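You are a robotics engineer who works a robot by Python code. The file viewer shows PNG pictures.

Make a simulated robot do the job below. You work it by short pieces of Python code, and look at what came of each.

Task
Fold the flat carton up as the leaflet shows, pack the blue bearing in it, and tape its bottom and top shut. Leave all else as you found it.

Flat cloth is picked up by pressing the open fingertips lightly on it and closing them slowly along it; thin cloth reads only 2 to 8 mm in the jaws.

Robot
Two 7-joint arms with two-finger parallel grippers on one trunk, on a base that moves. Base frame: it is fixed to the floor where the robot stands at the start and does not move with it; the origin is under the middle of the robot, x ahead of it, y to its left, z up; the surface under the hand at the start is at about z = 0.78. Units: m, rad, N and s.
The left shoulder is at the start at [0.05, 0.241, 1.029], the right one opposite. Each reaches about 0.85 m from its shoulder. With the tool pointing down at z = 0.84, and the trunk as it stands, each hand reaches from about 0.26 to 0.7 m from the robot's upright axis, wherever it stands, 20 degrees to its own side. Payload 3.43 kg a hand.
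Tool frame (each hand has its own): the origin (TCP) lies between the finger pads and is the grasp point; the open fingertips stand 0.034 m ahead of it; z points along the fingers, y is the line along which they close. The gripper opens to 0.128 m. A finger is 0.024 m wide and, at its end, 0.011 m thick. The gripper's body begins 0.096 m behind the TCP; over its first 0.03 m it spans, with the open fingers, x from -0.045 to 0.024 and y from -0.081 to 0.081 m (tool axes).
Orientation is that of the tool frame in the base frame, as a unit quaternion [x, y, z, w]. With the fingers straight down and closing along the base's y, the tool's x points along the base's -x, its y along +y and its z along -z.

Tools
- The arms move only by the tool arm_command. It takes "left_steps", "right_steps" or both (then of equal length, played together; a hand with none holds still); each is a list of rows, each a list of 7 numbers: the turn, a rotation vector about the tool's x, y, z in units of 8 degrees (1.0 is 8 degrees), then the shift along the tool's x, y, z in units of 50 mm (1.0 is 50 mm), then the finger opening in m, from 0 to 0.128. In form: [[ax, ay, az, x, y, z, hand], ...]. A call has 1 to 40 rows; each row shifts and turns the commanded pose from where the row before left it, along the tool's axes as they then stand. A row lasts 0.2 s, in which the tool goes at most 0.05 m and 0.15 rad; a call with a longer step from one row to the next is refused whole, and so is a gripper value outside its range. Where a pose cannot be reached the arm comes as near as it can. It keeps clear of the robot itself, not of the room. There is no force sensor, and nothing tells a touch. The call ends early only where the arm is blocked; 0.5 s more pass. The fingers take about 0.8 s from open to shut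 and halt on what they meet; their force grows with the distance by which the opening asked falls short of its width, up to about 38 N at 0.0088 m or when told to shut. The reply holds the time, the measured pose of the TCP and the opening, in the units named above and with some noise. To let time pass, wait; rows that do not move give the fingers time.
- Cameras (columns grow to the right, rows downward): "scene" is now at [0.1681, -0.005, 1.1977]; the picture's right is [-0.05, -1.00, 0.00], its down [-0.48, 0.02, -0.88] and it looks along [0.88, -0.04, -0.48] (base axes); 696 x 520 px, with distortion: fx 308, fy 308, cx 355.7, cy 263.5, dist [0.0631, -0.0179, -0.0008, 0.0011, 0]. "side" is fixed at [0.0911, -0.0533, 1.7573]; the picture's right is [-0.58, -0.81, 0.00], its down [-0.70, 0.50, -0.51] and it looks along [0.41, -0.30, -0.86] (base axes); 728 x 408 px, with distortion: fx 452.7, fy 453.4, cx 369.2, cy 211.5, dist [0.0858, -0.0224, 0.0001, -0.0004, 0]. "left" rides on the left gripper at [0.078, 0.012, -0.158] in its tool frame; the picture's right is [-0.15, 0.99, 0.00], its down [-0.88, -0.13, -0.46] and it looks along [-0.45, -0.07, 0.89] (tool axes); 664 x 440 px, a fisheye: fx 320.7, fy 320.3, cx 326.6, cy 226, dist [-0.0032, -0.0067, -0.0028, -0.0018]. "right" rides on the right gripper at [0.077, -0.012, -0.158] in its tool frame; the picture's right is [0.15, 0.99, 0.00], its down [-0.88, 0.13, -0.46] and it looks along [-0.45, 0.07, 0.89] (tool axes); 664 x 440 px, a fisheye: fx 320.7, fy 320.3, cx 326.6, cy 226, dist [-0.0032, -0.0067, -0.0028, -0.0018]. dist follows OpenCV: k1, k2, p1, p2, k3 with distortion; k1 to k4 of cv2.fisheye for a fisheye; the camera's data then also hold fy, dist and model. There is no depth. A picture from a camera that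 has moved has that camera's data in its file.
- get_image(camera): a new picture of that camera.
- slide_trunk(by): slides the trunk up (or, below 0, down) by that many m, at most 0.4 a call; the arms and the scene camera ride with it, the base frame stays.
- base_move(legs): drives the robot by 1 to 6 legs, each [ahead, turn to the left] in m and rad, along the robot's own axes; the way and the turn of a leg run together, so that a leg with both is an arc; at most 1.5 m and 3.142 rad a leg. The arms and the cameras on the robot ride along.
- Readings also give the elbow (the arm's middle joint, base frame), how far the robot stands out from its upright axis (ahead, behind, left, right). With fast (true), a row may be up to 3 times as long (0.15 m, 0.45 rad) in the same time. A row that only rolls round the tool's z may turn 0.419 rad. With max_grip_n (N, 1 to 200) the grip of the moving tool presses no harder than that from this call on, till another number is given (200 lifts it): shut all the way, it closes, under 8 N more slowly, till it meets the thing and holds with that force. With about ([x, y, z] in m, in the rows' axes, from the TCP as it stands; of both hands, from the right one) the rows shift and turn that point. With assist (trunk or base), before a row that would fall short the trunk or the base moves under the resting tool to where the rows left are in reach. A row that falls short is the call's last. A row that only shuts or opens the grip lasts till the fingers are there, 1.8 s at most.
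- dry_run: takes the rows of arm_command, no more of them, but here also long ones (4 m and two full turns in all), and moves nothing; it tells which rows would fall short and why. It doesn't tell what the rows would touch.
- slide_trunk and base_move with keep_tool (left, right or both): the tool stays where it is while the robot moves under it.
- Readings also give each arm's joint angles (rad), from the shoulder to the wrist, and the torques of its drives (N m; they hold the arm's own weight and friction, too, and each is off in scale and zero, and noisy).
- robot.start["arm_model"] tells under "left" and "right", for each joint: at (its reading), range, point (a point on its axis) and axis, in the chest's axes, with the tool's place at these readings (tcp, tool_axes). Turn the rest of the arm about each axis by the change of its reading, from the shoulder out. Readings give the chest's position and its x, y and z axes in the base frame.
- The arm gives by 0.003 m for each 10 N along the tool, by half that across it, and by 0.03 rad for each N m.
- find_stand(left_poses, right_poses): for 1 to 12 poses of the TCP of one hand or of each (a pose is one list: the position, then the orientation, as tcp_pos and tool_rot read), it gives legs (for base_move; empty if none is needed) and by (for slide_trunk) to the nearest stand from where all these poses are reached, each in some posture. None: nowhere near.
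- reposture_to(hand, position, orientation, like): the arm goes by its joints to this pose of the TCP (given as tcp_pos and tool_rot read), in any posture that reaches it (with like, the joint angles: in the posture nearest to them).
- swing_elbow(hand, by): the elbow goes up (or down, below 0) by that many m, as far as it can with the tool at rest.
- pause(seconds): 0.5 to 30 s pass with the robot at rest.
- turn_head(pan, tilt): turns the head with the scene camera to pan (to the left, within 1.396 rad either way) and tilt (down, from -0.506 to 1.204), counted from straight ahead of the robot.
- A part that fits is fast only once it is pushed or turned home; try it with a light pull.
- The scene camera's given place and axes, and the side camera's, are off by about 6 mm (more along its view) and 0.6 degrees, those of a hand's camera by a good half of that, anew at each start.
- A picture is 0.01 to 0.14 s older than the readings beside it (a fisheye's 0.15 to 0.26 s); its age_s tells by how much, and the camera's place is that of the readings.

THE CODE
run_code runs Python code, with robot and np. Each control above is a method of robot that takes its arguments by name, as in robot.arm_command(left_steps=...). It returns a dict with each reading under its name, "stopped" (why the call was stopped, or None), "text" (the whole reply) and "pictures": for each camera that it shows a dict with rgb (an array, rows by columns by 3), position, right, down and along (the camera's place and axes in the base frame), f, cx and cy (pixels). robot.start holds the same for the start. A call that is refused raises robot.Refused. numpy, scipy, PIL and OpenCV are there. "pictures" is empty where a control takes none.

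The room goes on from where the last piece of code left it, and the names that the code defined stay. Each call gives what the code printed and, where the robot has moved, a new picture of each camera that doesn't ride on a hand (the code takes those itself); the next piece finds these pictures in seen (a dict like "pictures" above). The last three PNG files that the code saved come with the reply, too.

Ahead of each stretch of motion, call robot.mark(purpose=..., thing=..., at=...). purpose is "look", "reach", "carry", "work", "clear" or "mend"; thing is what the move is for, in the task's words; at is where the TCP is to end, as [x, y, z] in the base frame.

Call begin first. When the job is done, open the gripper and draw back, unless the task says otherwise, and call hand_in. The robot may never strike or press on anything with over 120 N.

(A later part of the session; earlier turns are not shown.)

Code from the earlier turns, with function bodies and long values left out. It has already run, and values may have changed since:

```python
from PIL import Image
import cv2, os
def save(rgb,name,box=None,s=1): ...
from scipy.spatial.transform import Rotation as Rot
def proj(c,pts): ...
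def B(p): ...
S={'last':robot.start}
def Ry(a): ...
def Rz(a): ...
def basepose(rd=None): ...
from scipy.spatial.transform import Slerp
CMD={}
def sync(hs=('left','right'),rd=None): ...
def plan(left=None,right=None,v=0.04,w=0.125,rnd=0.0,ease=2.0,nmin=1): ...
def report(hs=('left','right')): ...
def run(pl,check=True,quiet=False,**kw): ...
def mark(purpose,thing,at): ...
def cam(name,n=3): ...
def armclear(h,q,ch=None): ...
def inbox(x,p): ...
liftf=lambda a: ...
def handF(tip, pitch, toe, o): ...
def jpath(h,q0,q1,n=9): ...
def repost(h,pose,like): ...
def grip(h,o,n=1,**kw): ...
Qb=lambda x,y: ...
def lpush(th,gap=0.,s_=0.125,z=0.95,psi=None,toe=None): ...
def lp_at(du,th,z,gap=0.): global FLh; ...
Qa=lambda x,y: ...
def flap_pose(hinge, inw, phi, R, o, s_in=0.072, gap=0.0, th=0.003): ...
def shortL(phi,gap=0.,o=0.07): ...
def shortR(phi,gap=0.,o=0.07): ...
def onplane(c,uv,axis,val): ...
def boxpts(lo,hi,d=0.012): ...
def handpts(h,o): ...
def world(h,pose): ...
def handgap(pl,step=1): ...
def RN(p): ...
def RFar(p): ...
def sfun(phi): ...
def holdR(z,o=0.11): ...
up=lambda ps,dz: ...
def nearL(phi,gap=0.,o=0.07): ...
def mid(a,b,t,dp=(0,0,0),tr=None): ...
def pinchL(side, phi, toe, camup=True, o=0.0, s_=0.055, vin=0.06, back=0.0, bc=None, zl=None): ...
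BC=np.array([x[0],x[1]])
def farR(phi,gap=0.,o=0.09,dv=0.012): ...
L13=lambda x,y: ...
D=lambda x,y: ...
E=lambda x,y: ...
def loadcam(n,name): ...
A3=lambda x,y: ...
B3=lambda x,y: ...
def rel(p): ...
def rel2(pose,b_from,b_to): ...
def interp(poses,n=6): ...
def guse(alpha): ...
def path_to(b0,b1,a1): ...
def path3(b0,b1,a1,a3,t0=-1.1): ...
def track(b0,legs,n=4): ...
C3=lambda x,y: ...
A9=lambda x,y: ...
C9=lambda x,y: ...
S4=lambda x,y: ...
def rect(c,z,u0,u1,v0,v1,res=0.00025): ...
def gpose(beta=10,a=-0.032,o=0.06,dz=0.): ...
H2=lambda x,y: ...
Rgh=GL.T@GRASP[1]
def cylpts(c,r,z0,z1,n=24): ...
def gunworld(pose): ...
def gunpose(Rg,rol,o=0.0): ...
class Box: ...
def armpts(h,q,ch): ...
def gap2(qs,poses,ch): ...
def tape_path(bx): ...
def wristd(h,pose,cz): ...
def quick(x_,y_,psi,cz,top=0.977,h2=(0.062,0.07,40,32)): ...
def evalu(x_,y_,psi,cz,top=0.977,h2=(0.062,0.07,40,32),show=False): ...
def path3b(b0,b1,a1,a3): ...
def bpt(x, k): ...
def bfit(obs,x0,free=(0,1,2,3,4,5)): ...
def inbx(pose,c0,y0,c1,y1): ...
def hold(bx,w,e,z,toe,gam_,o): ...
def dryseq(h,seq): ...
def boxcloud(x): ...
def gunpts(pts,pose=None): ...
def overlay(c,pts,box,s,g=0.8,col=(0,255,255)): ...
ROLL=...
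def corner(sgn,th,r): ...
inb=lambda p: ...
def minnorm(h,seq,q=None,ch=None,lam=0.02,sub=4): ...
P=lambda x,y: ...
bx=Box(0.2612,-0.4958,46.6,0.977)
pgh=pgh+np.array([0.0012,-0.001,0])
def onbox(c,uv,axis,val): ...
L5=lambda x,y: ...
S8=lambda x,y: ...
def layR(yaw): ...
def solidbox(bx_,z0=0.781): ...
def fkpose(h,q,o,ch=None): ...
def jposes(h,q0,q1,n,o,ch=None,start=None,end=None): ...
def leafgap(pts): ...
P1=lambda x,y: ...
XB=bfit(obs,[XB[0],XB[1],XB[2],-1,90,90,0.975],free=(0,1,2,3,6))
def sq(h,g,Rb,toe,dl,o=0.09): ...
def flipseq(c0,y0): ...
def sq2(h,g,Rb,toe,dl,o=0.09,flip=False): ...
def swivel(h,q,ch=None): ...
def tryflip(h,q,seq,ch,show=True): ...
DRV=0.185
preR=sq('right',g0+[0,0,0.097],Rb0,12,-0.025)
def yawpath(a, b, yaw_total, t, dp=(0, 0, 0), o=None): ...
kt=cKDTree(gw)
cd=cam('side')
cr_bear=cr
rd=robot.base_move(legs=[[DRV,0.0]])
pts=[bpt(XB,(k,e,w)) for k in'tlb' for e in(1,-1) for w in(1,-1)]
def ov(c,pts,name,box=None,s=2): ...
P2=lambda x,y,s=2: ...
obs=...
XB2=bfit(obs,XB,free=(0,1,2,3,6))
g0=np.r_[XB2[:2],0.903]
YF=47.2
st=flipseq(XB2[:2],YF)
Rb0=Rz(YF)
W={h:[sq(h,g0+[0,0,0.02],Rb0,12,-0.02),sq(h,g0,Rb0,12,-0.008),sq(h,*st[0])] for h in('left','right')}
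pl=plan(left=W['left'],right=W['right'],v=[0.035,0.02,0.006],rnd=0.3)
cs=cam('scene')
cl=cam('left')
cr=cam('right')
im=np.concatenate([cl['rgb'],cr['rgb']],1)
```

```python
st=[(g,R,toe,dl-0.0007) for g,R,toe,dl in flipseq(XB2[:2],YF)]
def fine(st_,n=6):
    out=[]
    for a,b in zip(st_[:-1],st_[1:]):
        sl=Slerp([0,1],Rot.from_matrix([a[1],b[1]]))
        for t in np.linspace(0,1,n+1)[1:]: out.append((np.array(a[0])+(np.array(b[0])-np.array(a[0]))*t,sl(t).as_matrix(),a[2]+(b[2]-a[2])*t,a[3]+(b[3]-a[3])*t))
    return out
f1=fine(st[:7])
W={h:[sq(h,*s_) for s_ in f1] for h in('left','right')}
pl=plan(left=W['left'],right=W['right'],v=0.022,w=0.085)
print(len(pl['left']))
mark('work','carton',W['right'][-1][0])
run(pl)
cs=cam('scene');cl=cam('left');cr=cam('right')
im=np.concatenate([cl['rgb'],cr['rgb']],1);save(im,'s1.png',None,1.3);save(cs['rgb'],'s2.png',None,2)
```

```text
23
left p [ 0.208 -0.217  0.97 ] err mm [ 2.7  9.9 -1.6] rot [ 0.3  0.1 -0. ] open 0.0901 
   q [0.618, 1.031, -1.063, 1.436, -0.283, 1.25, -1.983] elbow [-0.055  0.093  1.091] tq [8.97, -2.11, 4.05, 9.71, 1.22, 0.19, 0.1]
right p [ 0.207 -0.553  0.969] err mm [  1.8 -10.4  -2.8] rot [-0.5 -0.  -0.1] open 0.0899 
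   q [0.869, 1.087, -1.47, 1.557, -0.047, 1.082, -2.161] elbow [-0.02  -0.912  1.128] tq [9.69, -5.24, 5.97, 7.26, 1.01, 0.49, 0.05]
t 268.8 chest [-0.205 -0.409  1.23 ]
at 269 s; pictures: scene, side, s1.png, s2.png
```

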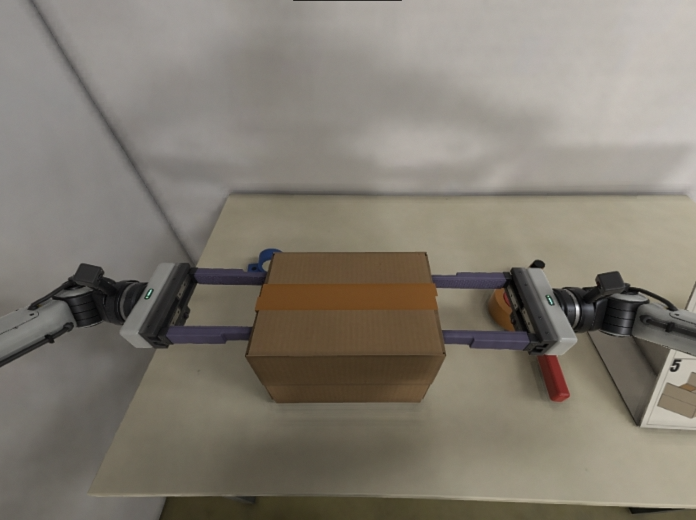

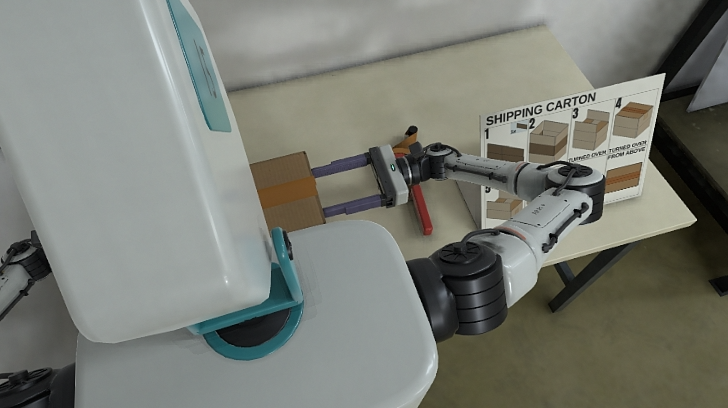

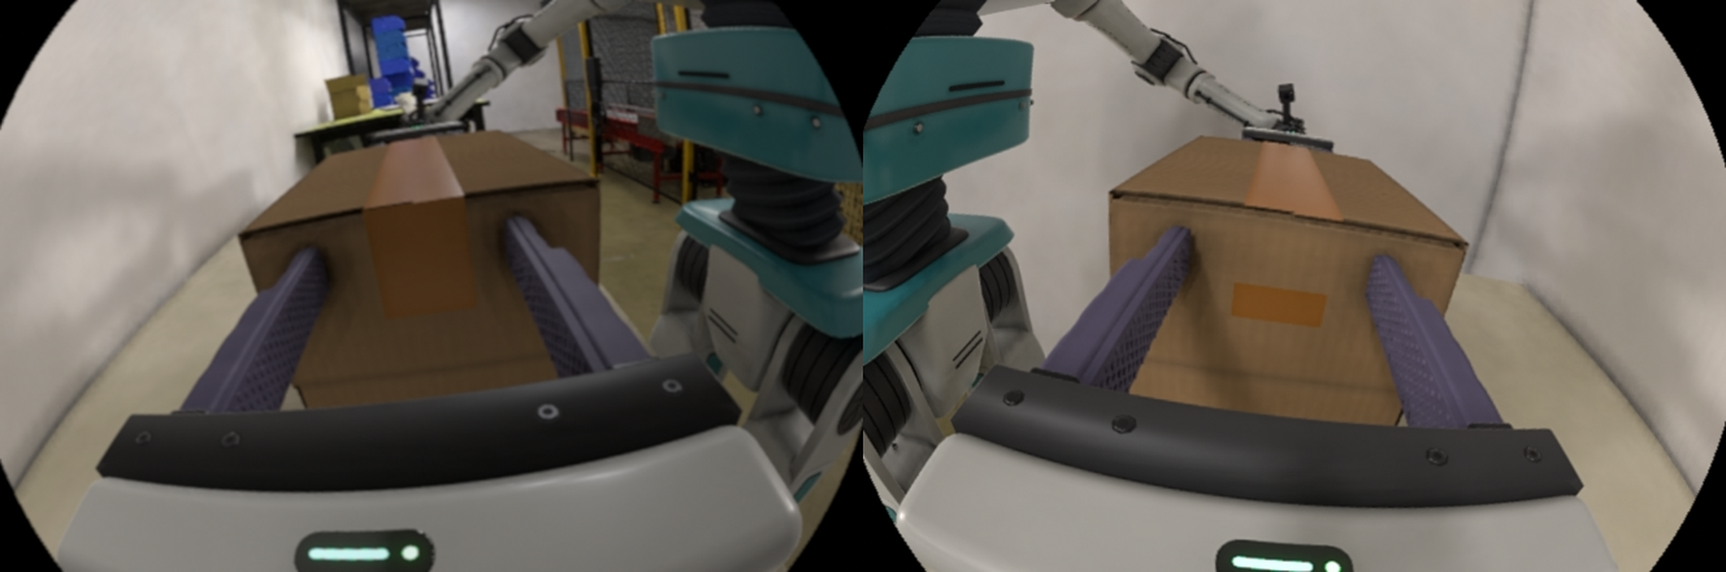

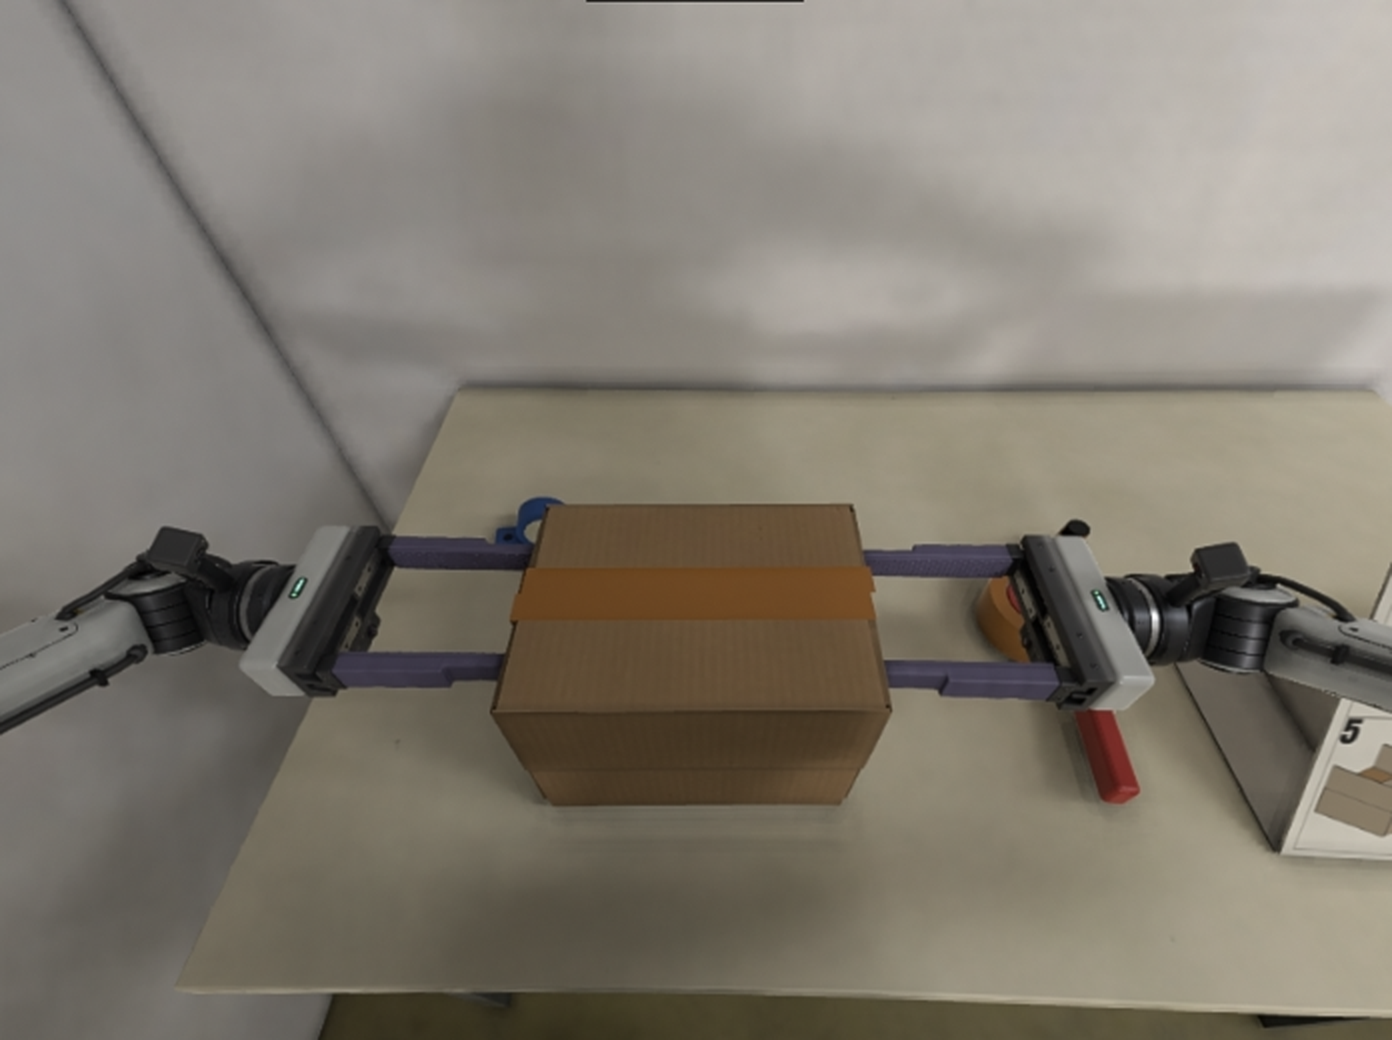

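```python
cr5=cam('right',5);cl5=cam('left',5)
save(cr5['rgb'],'s1.png',(170,80,490,330),4);save(cl5['rgb'],'s2.png',(160,80,480,330),4)
cs_h,cl_h,cr_h=cs,cl5,cr5
```

```text
at 269 s; pictures: s1.png, s2.png
```

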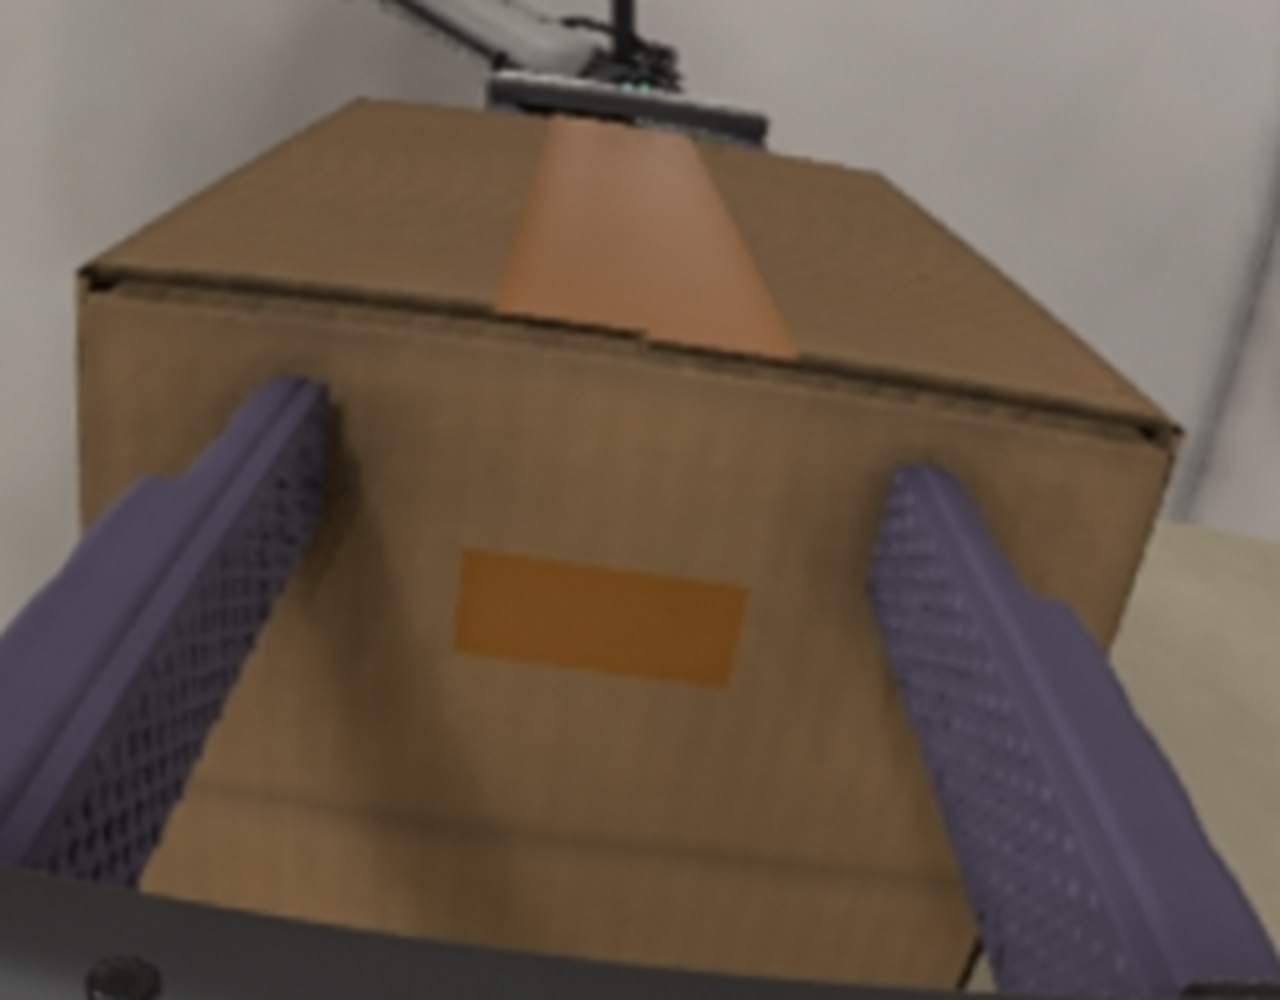

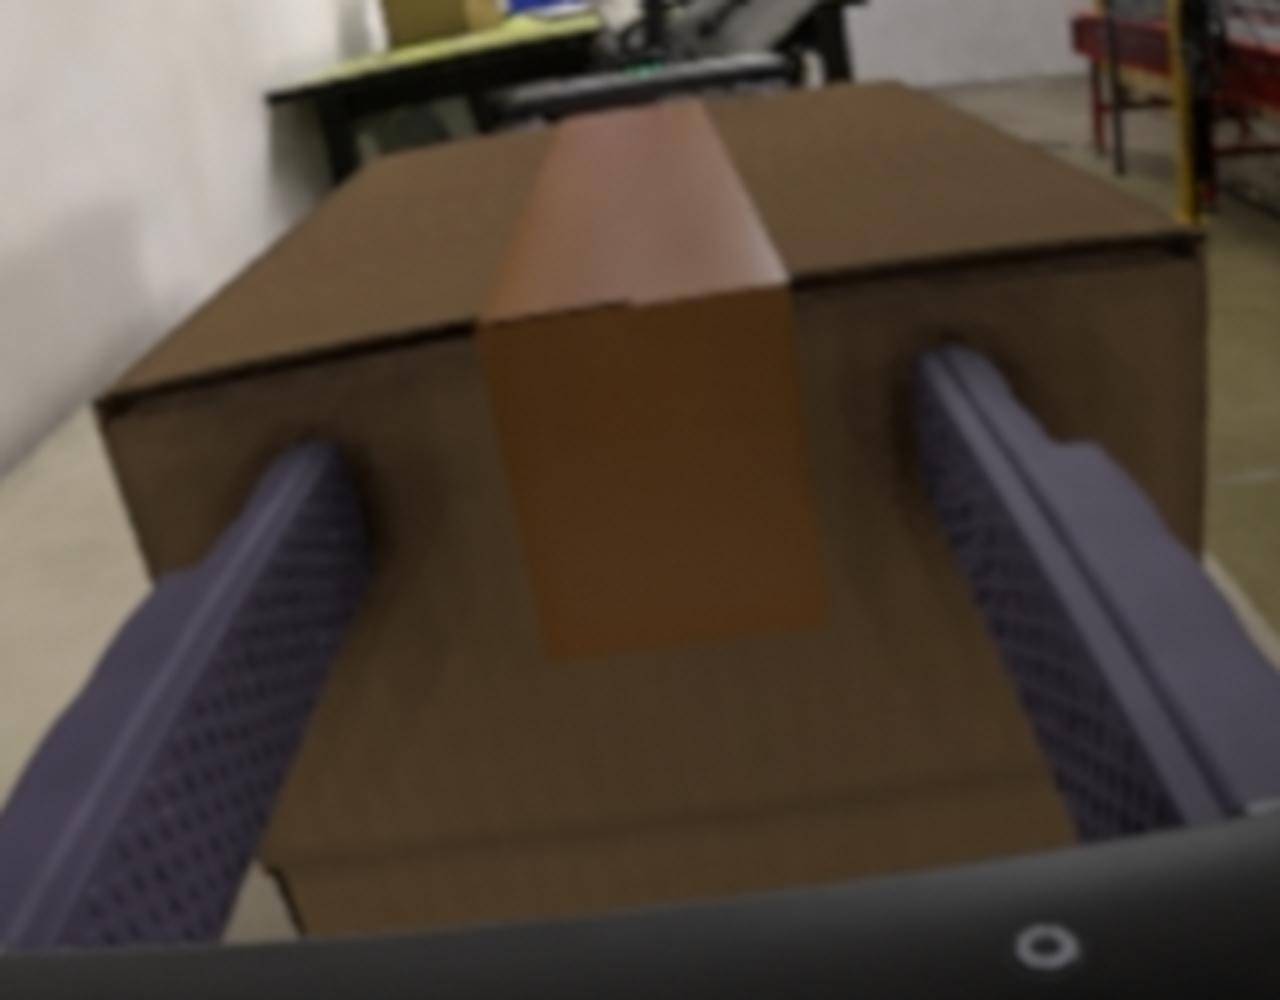

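```python
pr=lambda x,y:np.array([170+(x+.5)/4-.5,80+(y+.5)/4-.5]);pl_=lambda x,y:np.array([160+(x+.5)/4-.5,80+(y+.5)/4-.5])
obs=[(cr5,('t',-1,-1),pr(78,274)),(cr5,('t',-1,1),pr(1183,432)),(cl5,('t',1,1),pl_(97,403)),(cl5,('t',1,-1),pl_(1204,236)),(cl5,('l',1,1),pl_(260,868)),
(cs,('t',1,1),P2(546,505)),(cs,('t',-1,1),P2(853,504)),(cs,('t',1,-1),P2(492,711)),(cs,('t',-1,-1),P2(891,708))]
XH=bfit(obs,[0.205,-0.385,1.5,-1.5,90,90,1.0],free=(0,1,2,3,6))
for nm,c,p_,vv,L in(('R',cr5,pr,XH[1]-0.131,[(463,549),(748,590),(455,650),(729,686),(300,378),(915,465),(570,830),(640,340),(200,790),(950,885)]),('L',cl5,pl_,XH[1]+0.131,[(478,325),(790,285),(551,660),(826,624),(320,440),(945,345),(680,815)])):
    print(nm,[list(np.round(onplane(c,p_(*x),1,vv)-[XH[0],0,XH[6]],4)[[0,2]]) for x in L])
print([list(np.round(onplane(cs,P2(*x),0,XH[0]-0.0925),4)) for x in[(492,711),(891,708),(528,769),(862,768),(552,805),(842,804)]])
```

```text
box [ 0.205 -0.387  1.9   -1.833 90.    90.     0.997] res [-0.4 -0.6  1.2 -0.7 -0.6 -0.2 -0.6  1.8  1.   2.1  0.6 -0.1  0.4 -0.7 -0.9  1.5  0.8  0.6]
R [[np.float64(-0.0203), np.float64(-0.0421)], [np.float64(0.0277), np.float64(-0.0427)], [np.float64(-0.02), np.float64(-0.0616)], [np.float64(0.028), np.float64(-0.0618)], [np.float64(-0.0492), np.float64(-0.0157)], [np.float64(0.0504), np.float64(-0.0161)], [np.float64(0.0045), np.float64(-0.0978)], [np.float64(0.0032), np.float64(-0.0025)], [np.float64(-0.067), np.float64(-0.1007)], [np.float64(0.0809), np.float64(-0.102)]]
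L [[np.float64(0.0198), np.float64(-0.0009)], [np.float64(-0.0288), np.float64(-0.0017)], [np.float64(0.0195), np.float64(-0.0619)], [np.float64(-0.0287), np.float64(-0.0618)], [np.float64(0.0496), np.float64(-0.0155)], [np.float64(-0.0522), np.float64(-0.0144)], [np.float64(0.0019), np.float64(-0.099)]]
[[np.float64(0.1129), np.float64(-0.2557), np.float64(0.9896)], [np.float64(0.1129), np.float64(-0.5128), np.float64(1.0054)], [np.float64(0.1129), np.float64(-0.257), np.float64(0.8869)], [np.float64(0.1129), np.float64(-0.5131), np.float64(0.9034)], [np.float64(0.1129), np.float64(-0.2597), np.float64(0.8018)], [np.float64(0.1129), np.float64(-0.5111), np.float64(0.8209)]]
at 269 s; pictures: none, as the robot has not moved
```

```python
print(Rgh,pgh,ROLL)
G=gunworld((np.zeros(3),np.eye(3),0));print(G.shape)
Gg=G@Rgh.T+pgh
Hh=handpts('right',0.022)@Rgh.T+pgh
def plot2(sets,name,xr,yr,s=2500,lines=()):
    Wd=int((xr[1]-xr[0])*s);Hd=int((yr[1]-yr[0])*s);im=np.full((Hd,Wd,3),255,np.uint8)
    f=lambda p:(int((p[0]-xr[0])*s),int((yr[1]-p[1])*s))
    for x in np.arange(np.ceil(xr[0]/.05)*.05,xr[1],.05): cv2.line(im,f((x,yr[0])),f((x,yr[1])),(220,220,220),1);cv2.putText(im,'%.2f'%x,f((x,yr[0]+4/s)),0,0.4,(0,0,0))
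    for y in np.arange(np.ceil(yr[0]/.05)*.05,yr[1],.05): cv2.line(im,f((xr[0],y)),f((xr[1],y)),(220,220,220),1);cv2.putText(im,'%.2f'%y,f((xr[0],y)),0,0.4,(0,0,0))
    for P_,col in sets:
        for p in P_: cv2.circle(im,f(p),1,col,-1)
    for P_,col in lines:
        for a,b in zip(P_[:-1],P_[1:]): cv2.line(im,f(a),f(b),col,1)
    if name: Image.fromarray(im).save(name)
    return im
a=plot2([(Hh[:,[0,1]],(150,150,255)),(Gg[:,[0,1]],(255,0,0))],None,(-0.35,0.08),(-0.15,0.2),1800)
b=plot2([(Hh[:,[0,2]],(150,150,255)),(Gg[:,[0,2]],(255,0,0))],None,(-0.35,0.08),(-0.15,0.2),1800)
save(np.concatenate([a,b],1),'s1.png')
save(cs['rgb'],'s2.png',(470,240,600,420),6)
save(cr_bear['rgb'],'s3.png',(170,160,350,330),5)
```

```text
[[ 0.984 -0.001  0.176]
 [-0.001 -1.    -0.001]
 [ 0.176  0.001 -0.984]] [-0.194  0.033  0.014] [[ 0.012  0.    -0.026]
 [ 0.011  0.005 -0.026]
 [ 0.007  0.009 -0.026]
 [ 0.003  0.012 -0.026]
 [-0.003  0.012 -0.026]
 [-0.007  0.009 -0.026]
 [-0.011  0.005 -0.026]
 [-0.012  0.    -0.026]
 [-0.011 -0.005 -0.026]
 [-0.007 -0.009 -0.026]
 [-0.003 -0.012 -0.026]
 [ 0.003 -0.012 -0.026]
 [ 0.007 -0.009 -0.026]
 [ 0.011 -0.005 -0.026]
 [ 0.012  0.     0.026]
 [ 0.011  0.005  0.026]
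 [ 0.007  0.009  0.026]
 [ 0.003  0.012  0.026]
 [-0.003  0.012  0.026]
 [-0.007  0.009  0.026]
 [-0.011  0.005  0.026]
 [-0.012  0.     0.026]
 [-0.011 -0.005  0.026]
 [-0.007 -0.009  0.026]
 [-0.003 -0.012  0.026]
 [ 0.003 -0.012  0.026]
 [ 0.007 -0.009  0.026]
 [ 0.011 -0.005  0.026]
 [-0.011  0.024  0.025]]
(301, 3)
at 269 s; pictures: s1.png, s2.png, s3.png
```

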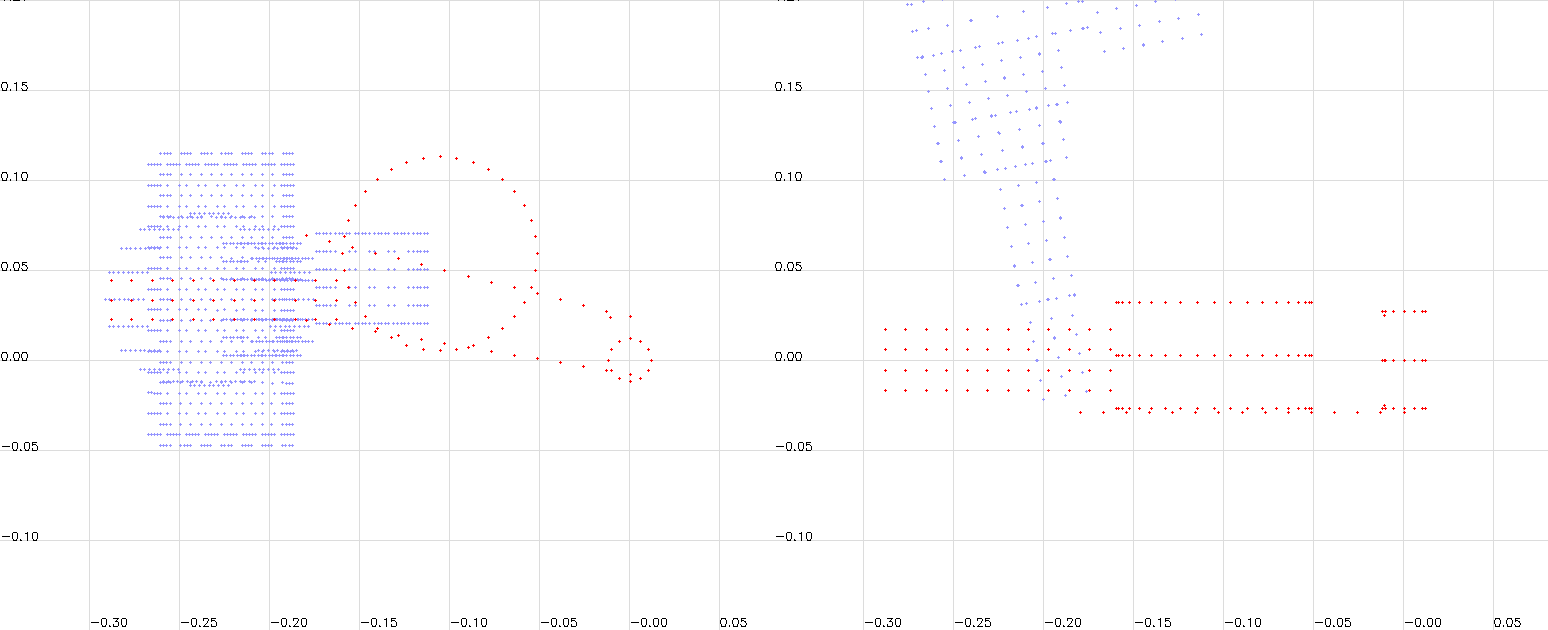

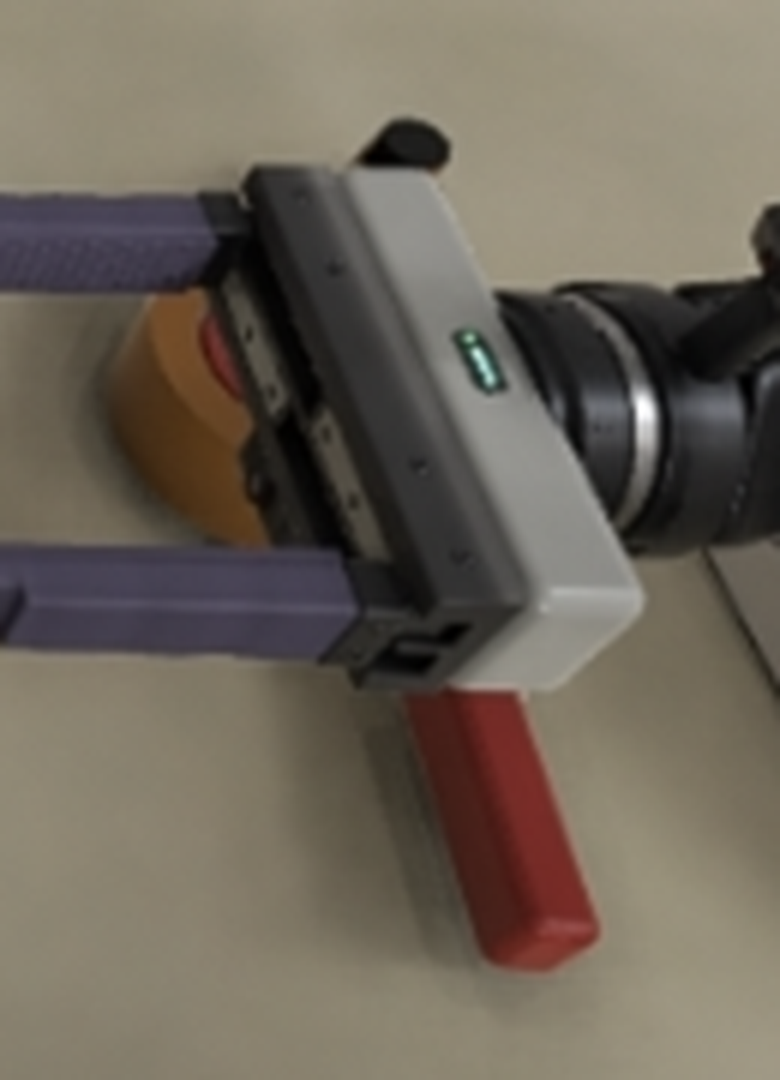

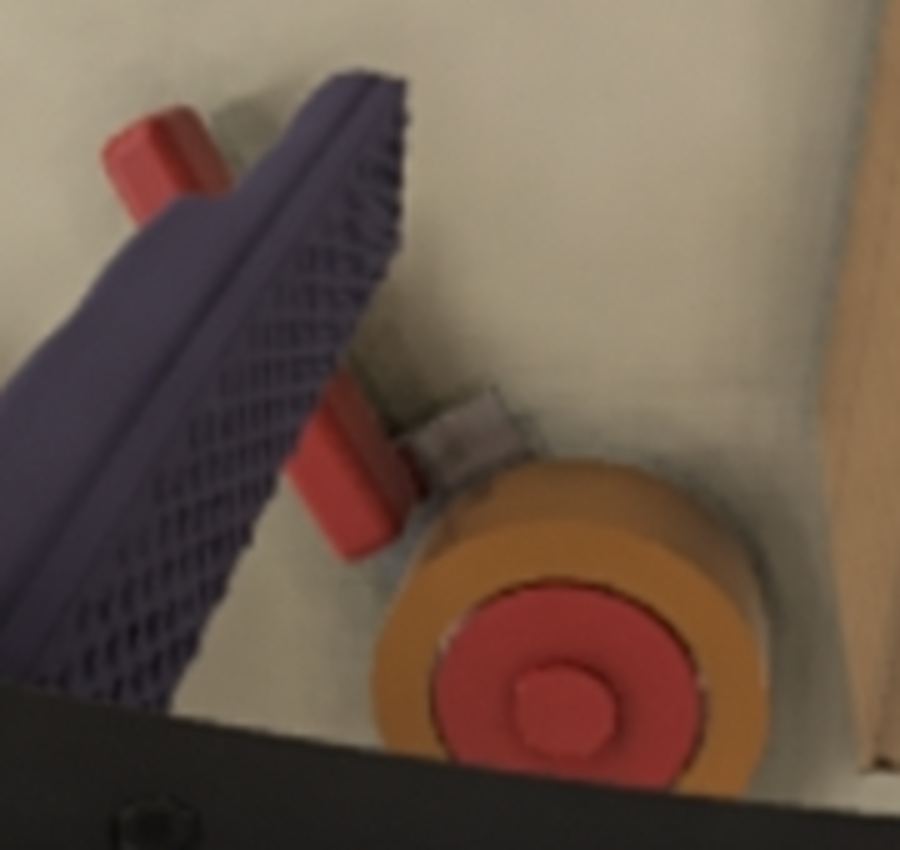

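```python
g=globals()
print([k for k,v in g.items() if isinstance(v,dict) and 'rgb' in v])
print([k for k,v in g.items() if isinstance(v,dict) and 'rgb' not in v and not k.startswith('_')])
print(S.keys())
import os,glob
print(sorted(glob.glob('*.png'),key=os.path.getmtime)[-40:])
print(bx.c,bx.psi)
```

```text
['v', 's', 'sc', 'l', 'r', 'rr', 'sd', 'll', 'c', 'scc', 'sc0', 'l2', 'll2', 'cA', 'cB', 'cC', 'rr_far', 'll_far', 'c5', 'rr_top', 'sc_g', 'sd_g', 'rr_mid', 'rr_grasp', 'll_grasp', 'sc_grasp', 'cs', 'cd', 'cl', 'rr_lay_closed', 'rr_lay_open', 'cr', 'cd_bear', 'cr_bear', 'cd_gunlay', 'cr5', 'cl5', 'cs_h', 'cl_h', 'cr_h']
['seen', 'AM', 'S', 'LO', 'HI', 'CMD', 'pl', 'PRI', 'CAL', 'PT', 'TQ0', 'g', 'pl1', 'plA', 'j', 'full', 'rd', 'W']
dict_keys(['last'])
['c.png', 'a.png', 'b.png', 's1.png', 's2.png', 's3.png']
[ 0.261 -0.496  0.977] 46.6
at 269 s; pictures: none, as the robot has not moved
```

```python
print('BC',BC)
cF=np.array([0.205,-0.385])
stA=[(np.r_[cF,0.972],Ry(0),90,0.0063),(np.array([0.209,-0.385,0.99]),Ry(8),90,0.0055),(np.array([0.22,-0.385,1.003]),Ry(40),90,0.0045)]
stB=[stA[-1],(np.array([0.235,-0.385,0.995]),Ry(75),90,0.0045),(np.array([0.235,-0.385,0.98]),Ry(110),90,0.0045),(np.array([0.235,-0.385,0.97]),Ry(145),90,0.0045),(np.array([0.235,-0.385,0.96]),Ry(180),92,0.0045),
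     (np.array([0.235,-0.39,0.92]),Ry(180),108,0.005),(np.array([0.235,-0.395,0.875]),Ry(180),126,0.005),(np.array([0.235,-0.40,0.845]),Ry(180),138,0.005)]
stC=[stB[-1],(np.array([0.235,-0.40,0.808]),Ry(180),138,0.005)]
def boxat(s_):
    g_,R_=s_[0],s_[1];return boxpts([-0.0925,-0.131,0.027-0.195],[0.0925,0.131,0.029],0.03)@R_.T+g_
allst=fine(stA+stB[1:]+stC[1:],2)
for h in('left','right'):
    seq=[sq(h,*s_) for s_ in allst];print(h,dryseq(h,seq)[:300])
    print(' table',np.round([world(h,p)[:,2].min()-0.781 for p in seq],3))
print('gun',np.round([kt.query(world('right',sq('right',*s_)))[0].min() for s_ in allst],3))
print('leaf',np.round([leafgap(world('right',sq('right',*s_))) for s_ in allst],3))
print('box z',np.round([boxat(s_)[:,2].min()-0.781 for s_ in allst],3),'u',np.round([boxat(s_)[:,0].min() for s_ in allst],3))
o=minnorm('right',[CMD['right']]+[sq('right',*s_) for s_ in allst],sub=2);print('armleaf',np.round([armclear('right',q) for q,e in o[1::2]],3),o[-1])
```

```text
BC [ 0.261 -0.464]
left every row is in reach
 table [0.149 0.153 0.141 0.135 0.126 0.124 0.125 0.115 0.115 0.091 0.078 0.075 0.083 0.092 0.103 0.087 0.073 0.06  0.041 0.023]
right every row is in reach
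 table [0.149 0.153 0.141 0.135 0.126 0.124 0.125 0.115 0.115 0.091 0.078 0.075 0.083 0.092 0.103 0.087 0.073 0.06  0.041 0.023]
gun [0.089 0.093 0.084 0.082 0.08  0.082 0.07  0.066 0.056 0.031 0.02  0.016 0.022 0.031 0.043 0.055 0.063 0.07  0.052 0.033]
leaf [0.053 0.053 0.052 0.052 0.052 0.052 0.052 0.052 0.052 0.052 0.051 0.051 0.046 0.047 0.054 0.068 0.082 0.099 0.098 0.098]
box z [ 0.026  0.03   0.024  0.034  0.05   0.081  0.113  0.102  0.103  0.112  0.129  0.15   0.13   0.11   0.087  0.065  0.05   0.035  0.016 -0.002] u [0.103 0.094 0.062 0.041 0.036 0.049 0.063 0.045 0.045 0.063 0.096 0.142 0.142 0.142 0.142 0.142 0.142 0.142 0.142 0.142]
armleaf [0.092 0.093 0.092 0.091 0.088 0.085 0.084 0.083 0.083 0.083 0.083 0.083 0.085 0.092 0.105 0.122 0.137 0.157 0.147 0.143] (array([ 1.693,  0.74 , -2.528,  1.632, -0.141,  0.477,  1.212]), np.float64(2.3893263678137842e-12))
at 269 s; pictures: scene, side
```

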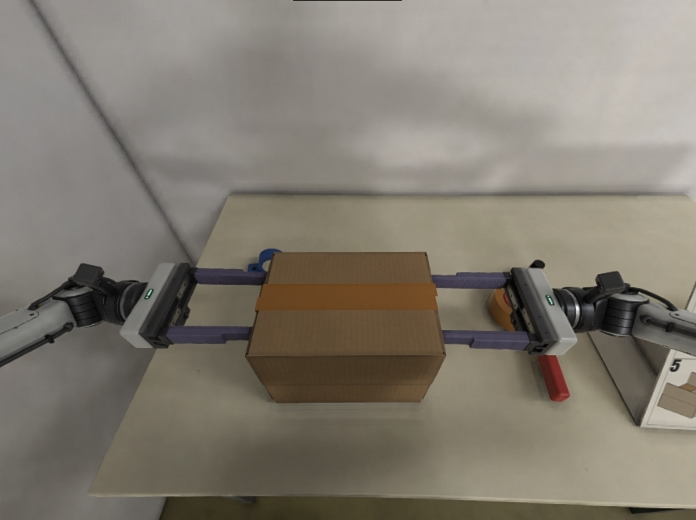

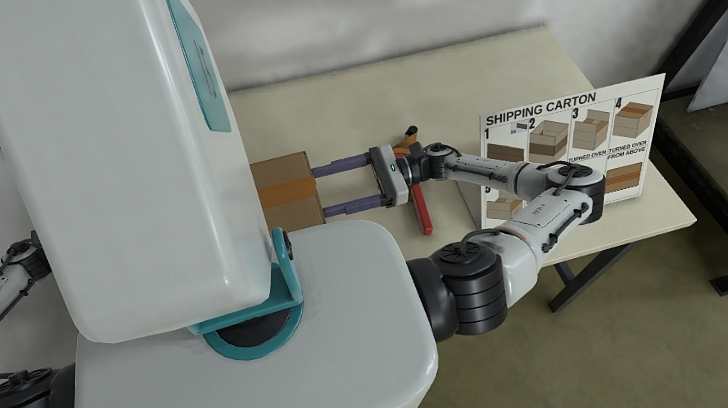

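```python
stB[2]=(np.array([0.235,-0.385,0.992]),Ry(110),90,0.0045);stB[3]=(np.array([0.235,-0.385,0.987]),Ry(145),90,0.0045);stB[4]=(np.array([0.235,-0.385,0.975]),Ry(180),93,0.0045)
def runsq(st_,v=0.022,w=0.1):
    f1=fine(st_);W={h:[sq(h,*s_) for s_ in f1] for h in('left','right')}
    pl=plan(left=W['left'],right=W['right'],v=v,w=w);print(len(pl['left']),'rows');return run(pl)
mark('work','carton',sq('right',*stB[-1])[0])
runsq(stA)
cs=cam('scene');cl=cam('left');cr=cam('right')
im=np.concatenate([np.concatenate([cl_h['rgb'],cr_h['rgb']],1),np.concatenate([cl['rgb'],cr['rgb']],1)],0);save(im,'s1.png',None,1.1)
```

```text
9 rows
left p [ 0.222 -0.219  1.002] err mm [ 2.4  6.4 -0.8] rot [ 0.1 -0.1 -0.1] open 0.0901 
   q [0.759, 1.058, -1.168, 1.454, -0.218, 1.237, -1.251] elbow [-0.047  0.098  1.11 ] tq [10.0, -0.41, 4.82, 7.65, 1.08, 0.09, 0.09]
right p [ 0.221 -0.552  1.001] err mm [ 0.8 -7.5 -1.7] rot [-0.   0.1 -0.2] open 0.0899 
   q [1.03, 1.105, -1.592, 1.58, 0.024, 1.077, -1.443] elbow [-0.008 -0.911  1.15 ] tq [9.28, -4.56, 6.32, 5.59, 0.97, 0.5, 0.01]
t 270.9 chest [-0.206 -0.409  1.23 ]
at 271 s; pictures: scene, side, s1.png
```

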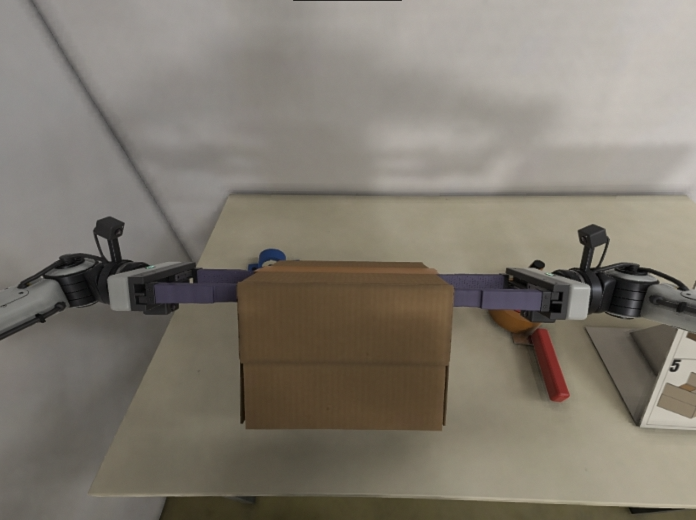

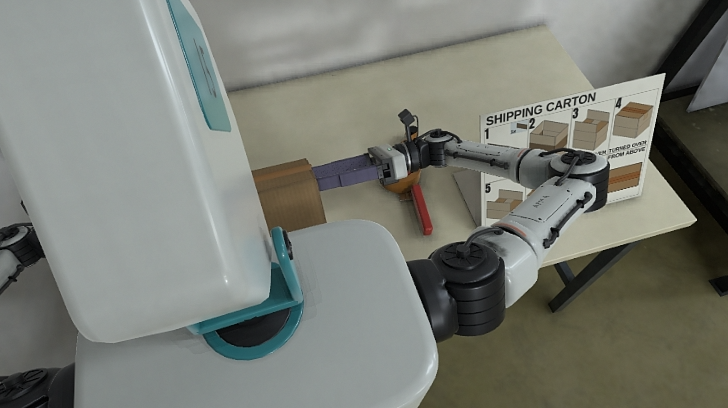

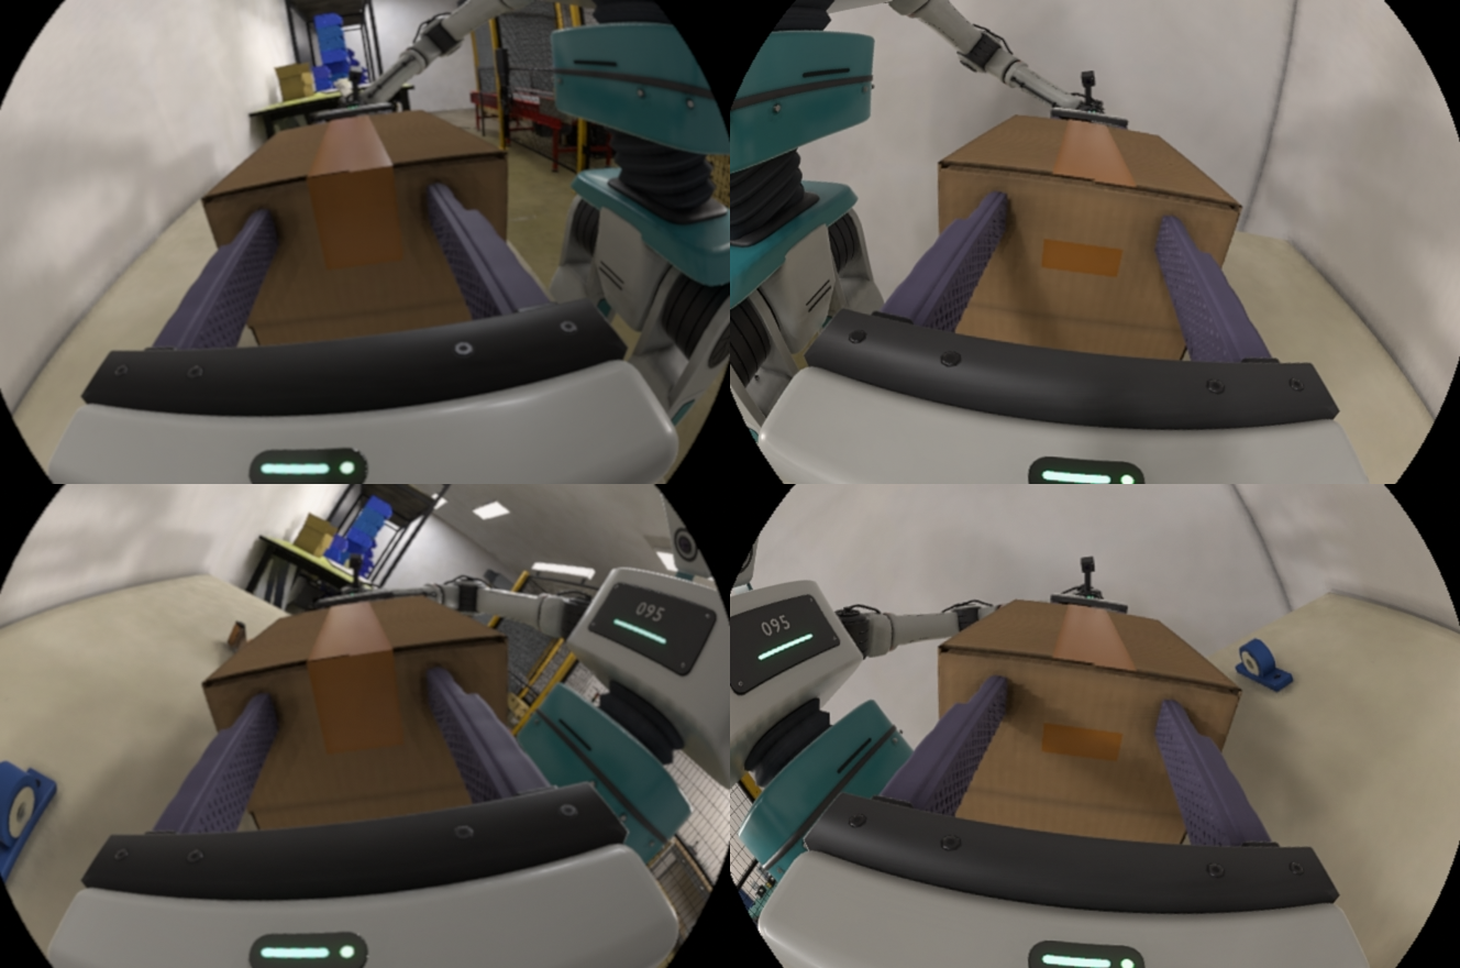

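```python
stB1=stB[:6]+[(np.array([0.235,-0.394,0.885]),Ry(180),122,0.005)]
mark('carry','carton',sq('right',*stC[-1])[0])
runsq(stB1,v=0.024,w=0.115)
cs=cam('scene');cl=cam('left');cr=cam('right')
im=np.concatenate([cl['rgb'],cr['rgb']],1);save(im,'s1.png',None,1.3);save(cs['rgb'],'s2.png',None,2)
```

```text
28 rows
left p [ 0.237 -0.227  0.903] err mm [ 2.4  7.1 -2.1] rot [ 0.7  0.  -0.1] open 0.0901 
   q [1.361, 1.009, -1.937, 1.531, -0.417, 0.855, 1.306] elbow [0.013 0.089 1.187] tq [12.29, -4.95, 7.72, 6.46, 2.3, 0.5, 0.31]
right p [ 0.236 -0.562  0.903] err mm [ 0.8 -8.2 -1.3] rot [-0.4  0.1 -0.2] open 0.0899 
   q [1.534, 0.986, -2.201, 1.611, -0.208, 0.73, 1.185] elbow [ 0.039 -0.894  1.215] tq [11.05, -5.94, 8.57, 4.91, 1.79, 1.28, -0.02]
t 277.0 chest [-0.206 -0.409  1.233]
at 277 s; pictures: scene, side, s1.png, s2.png
```

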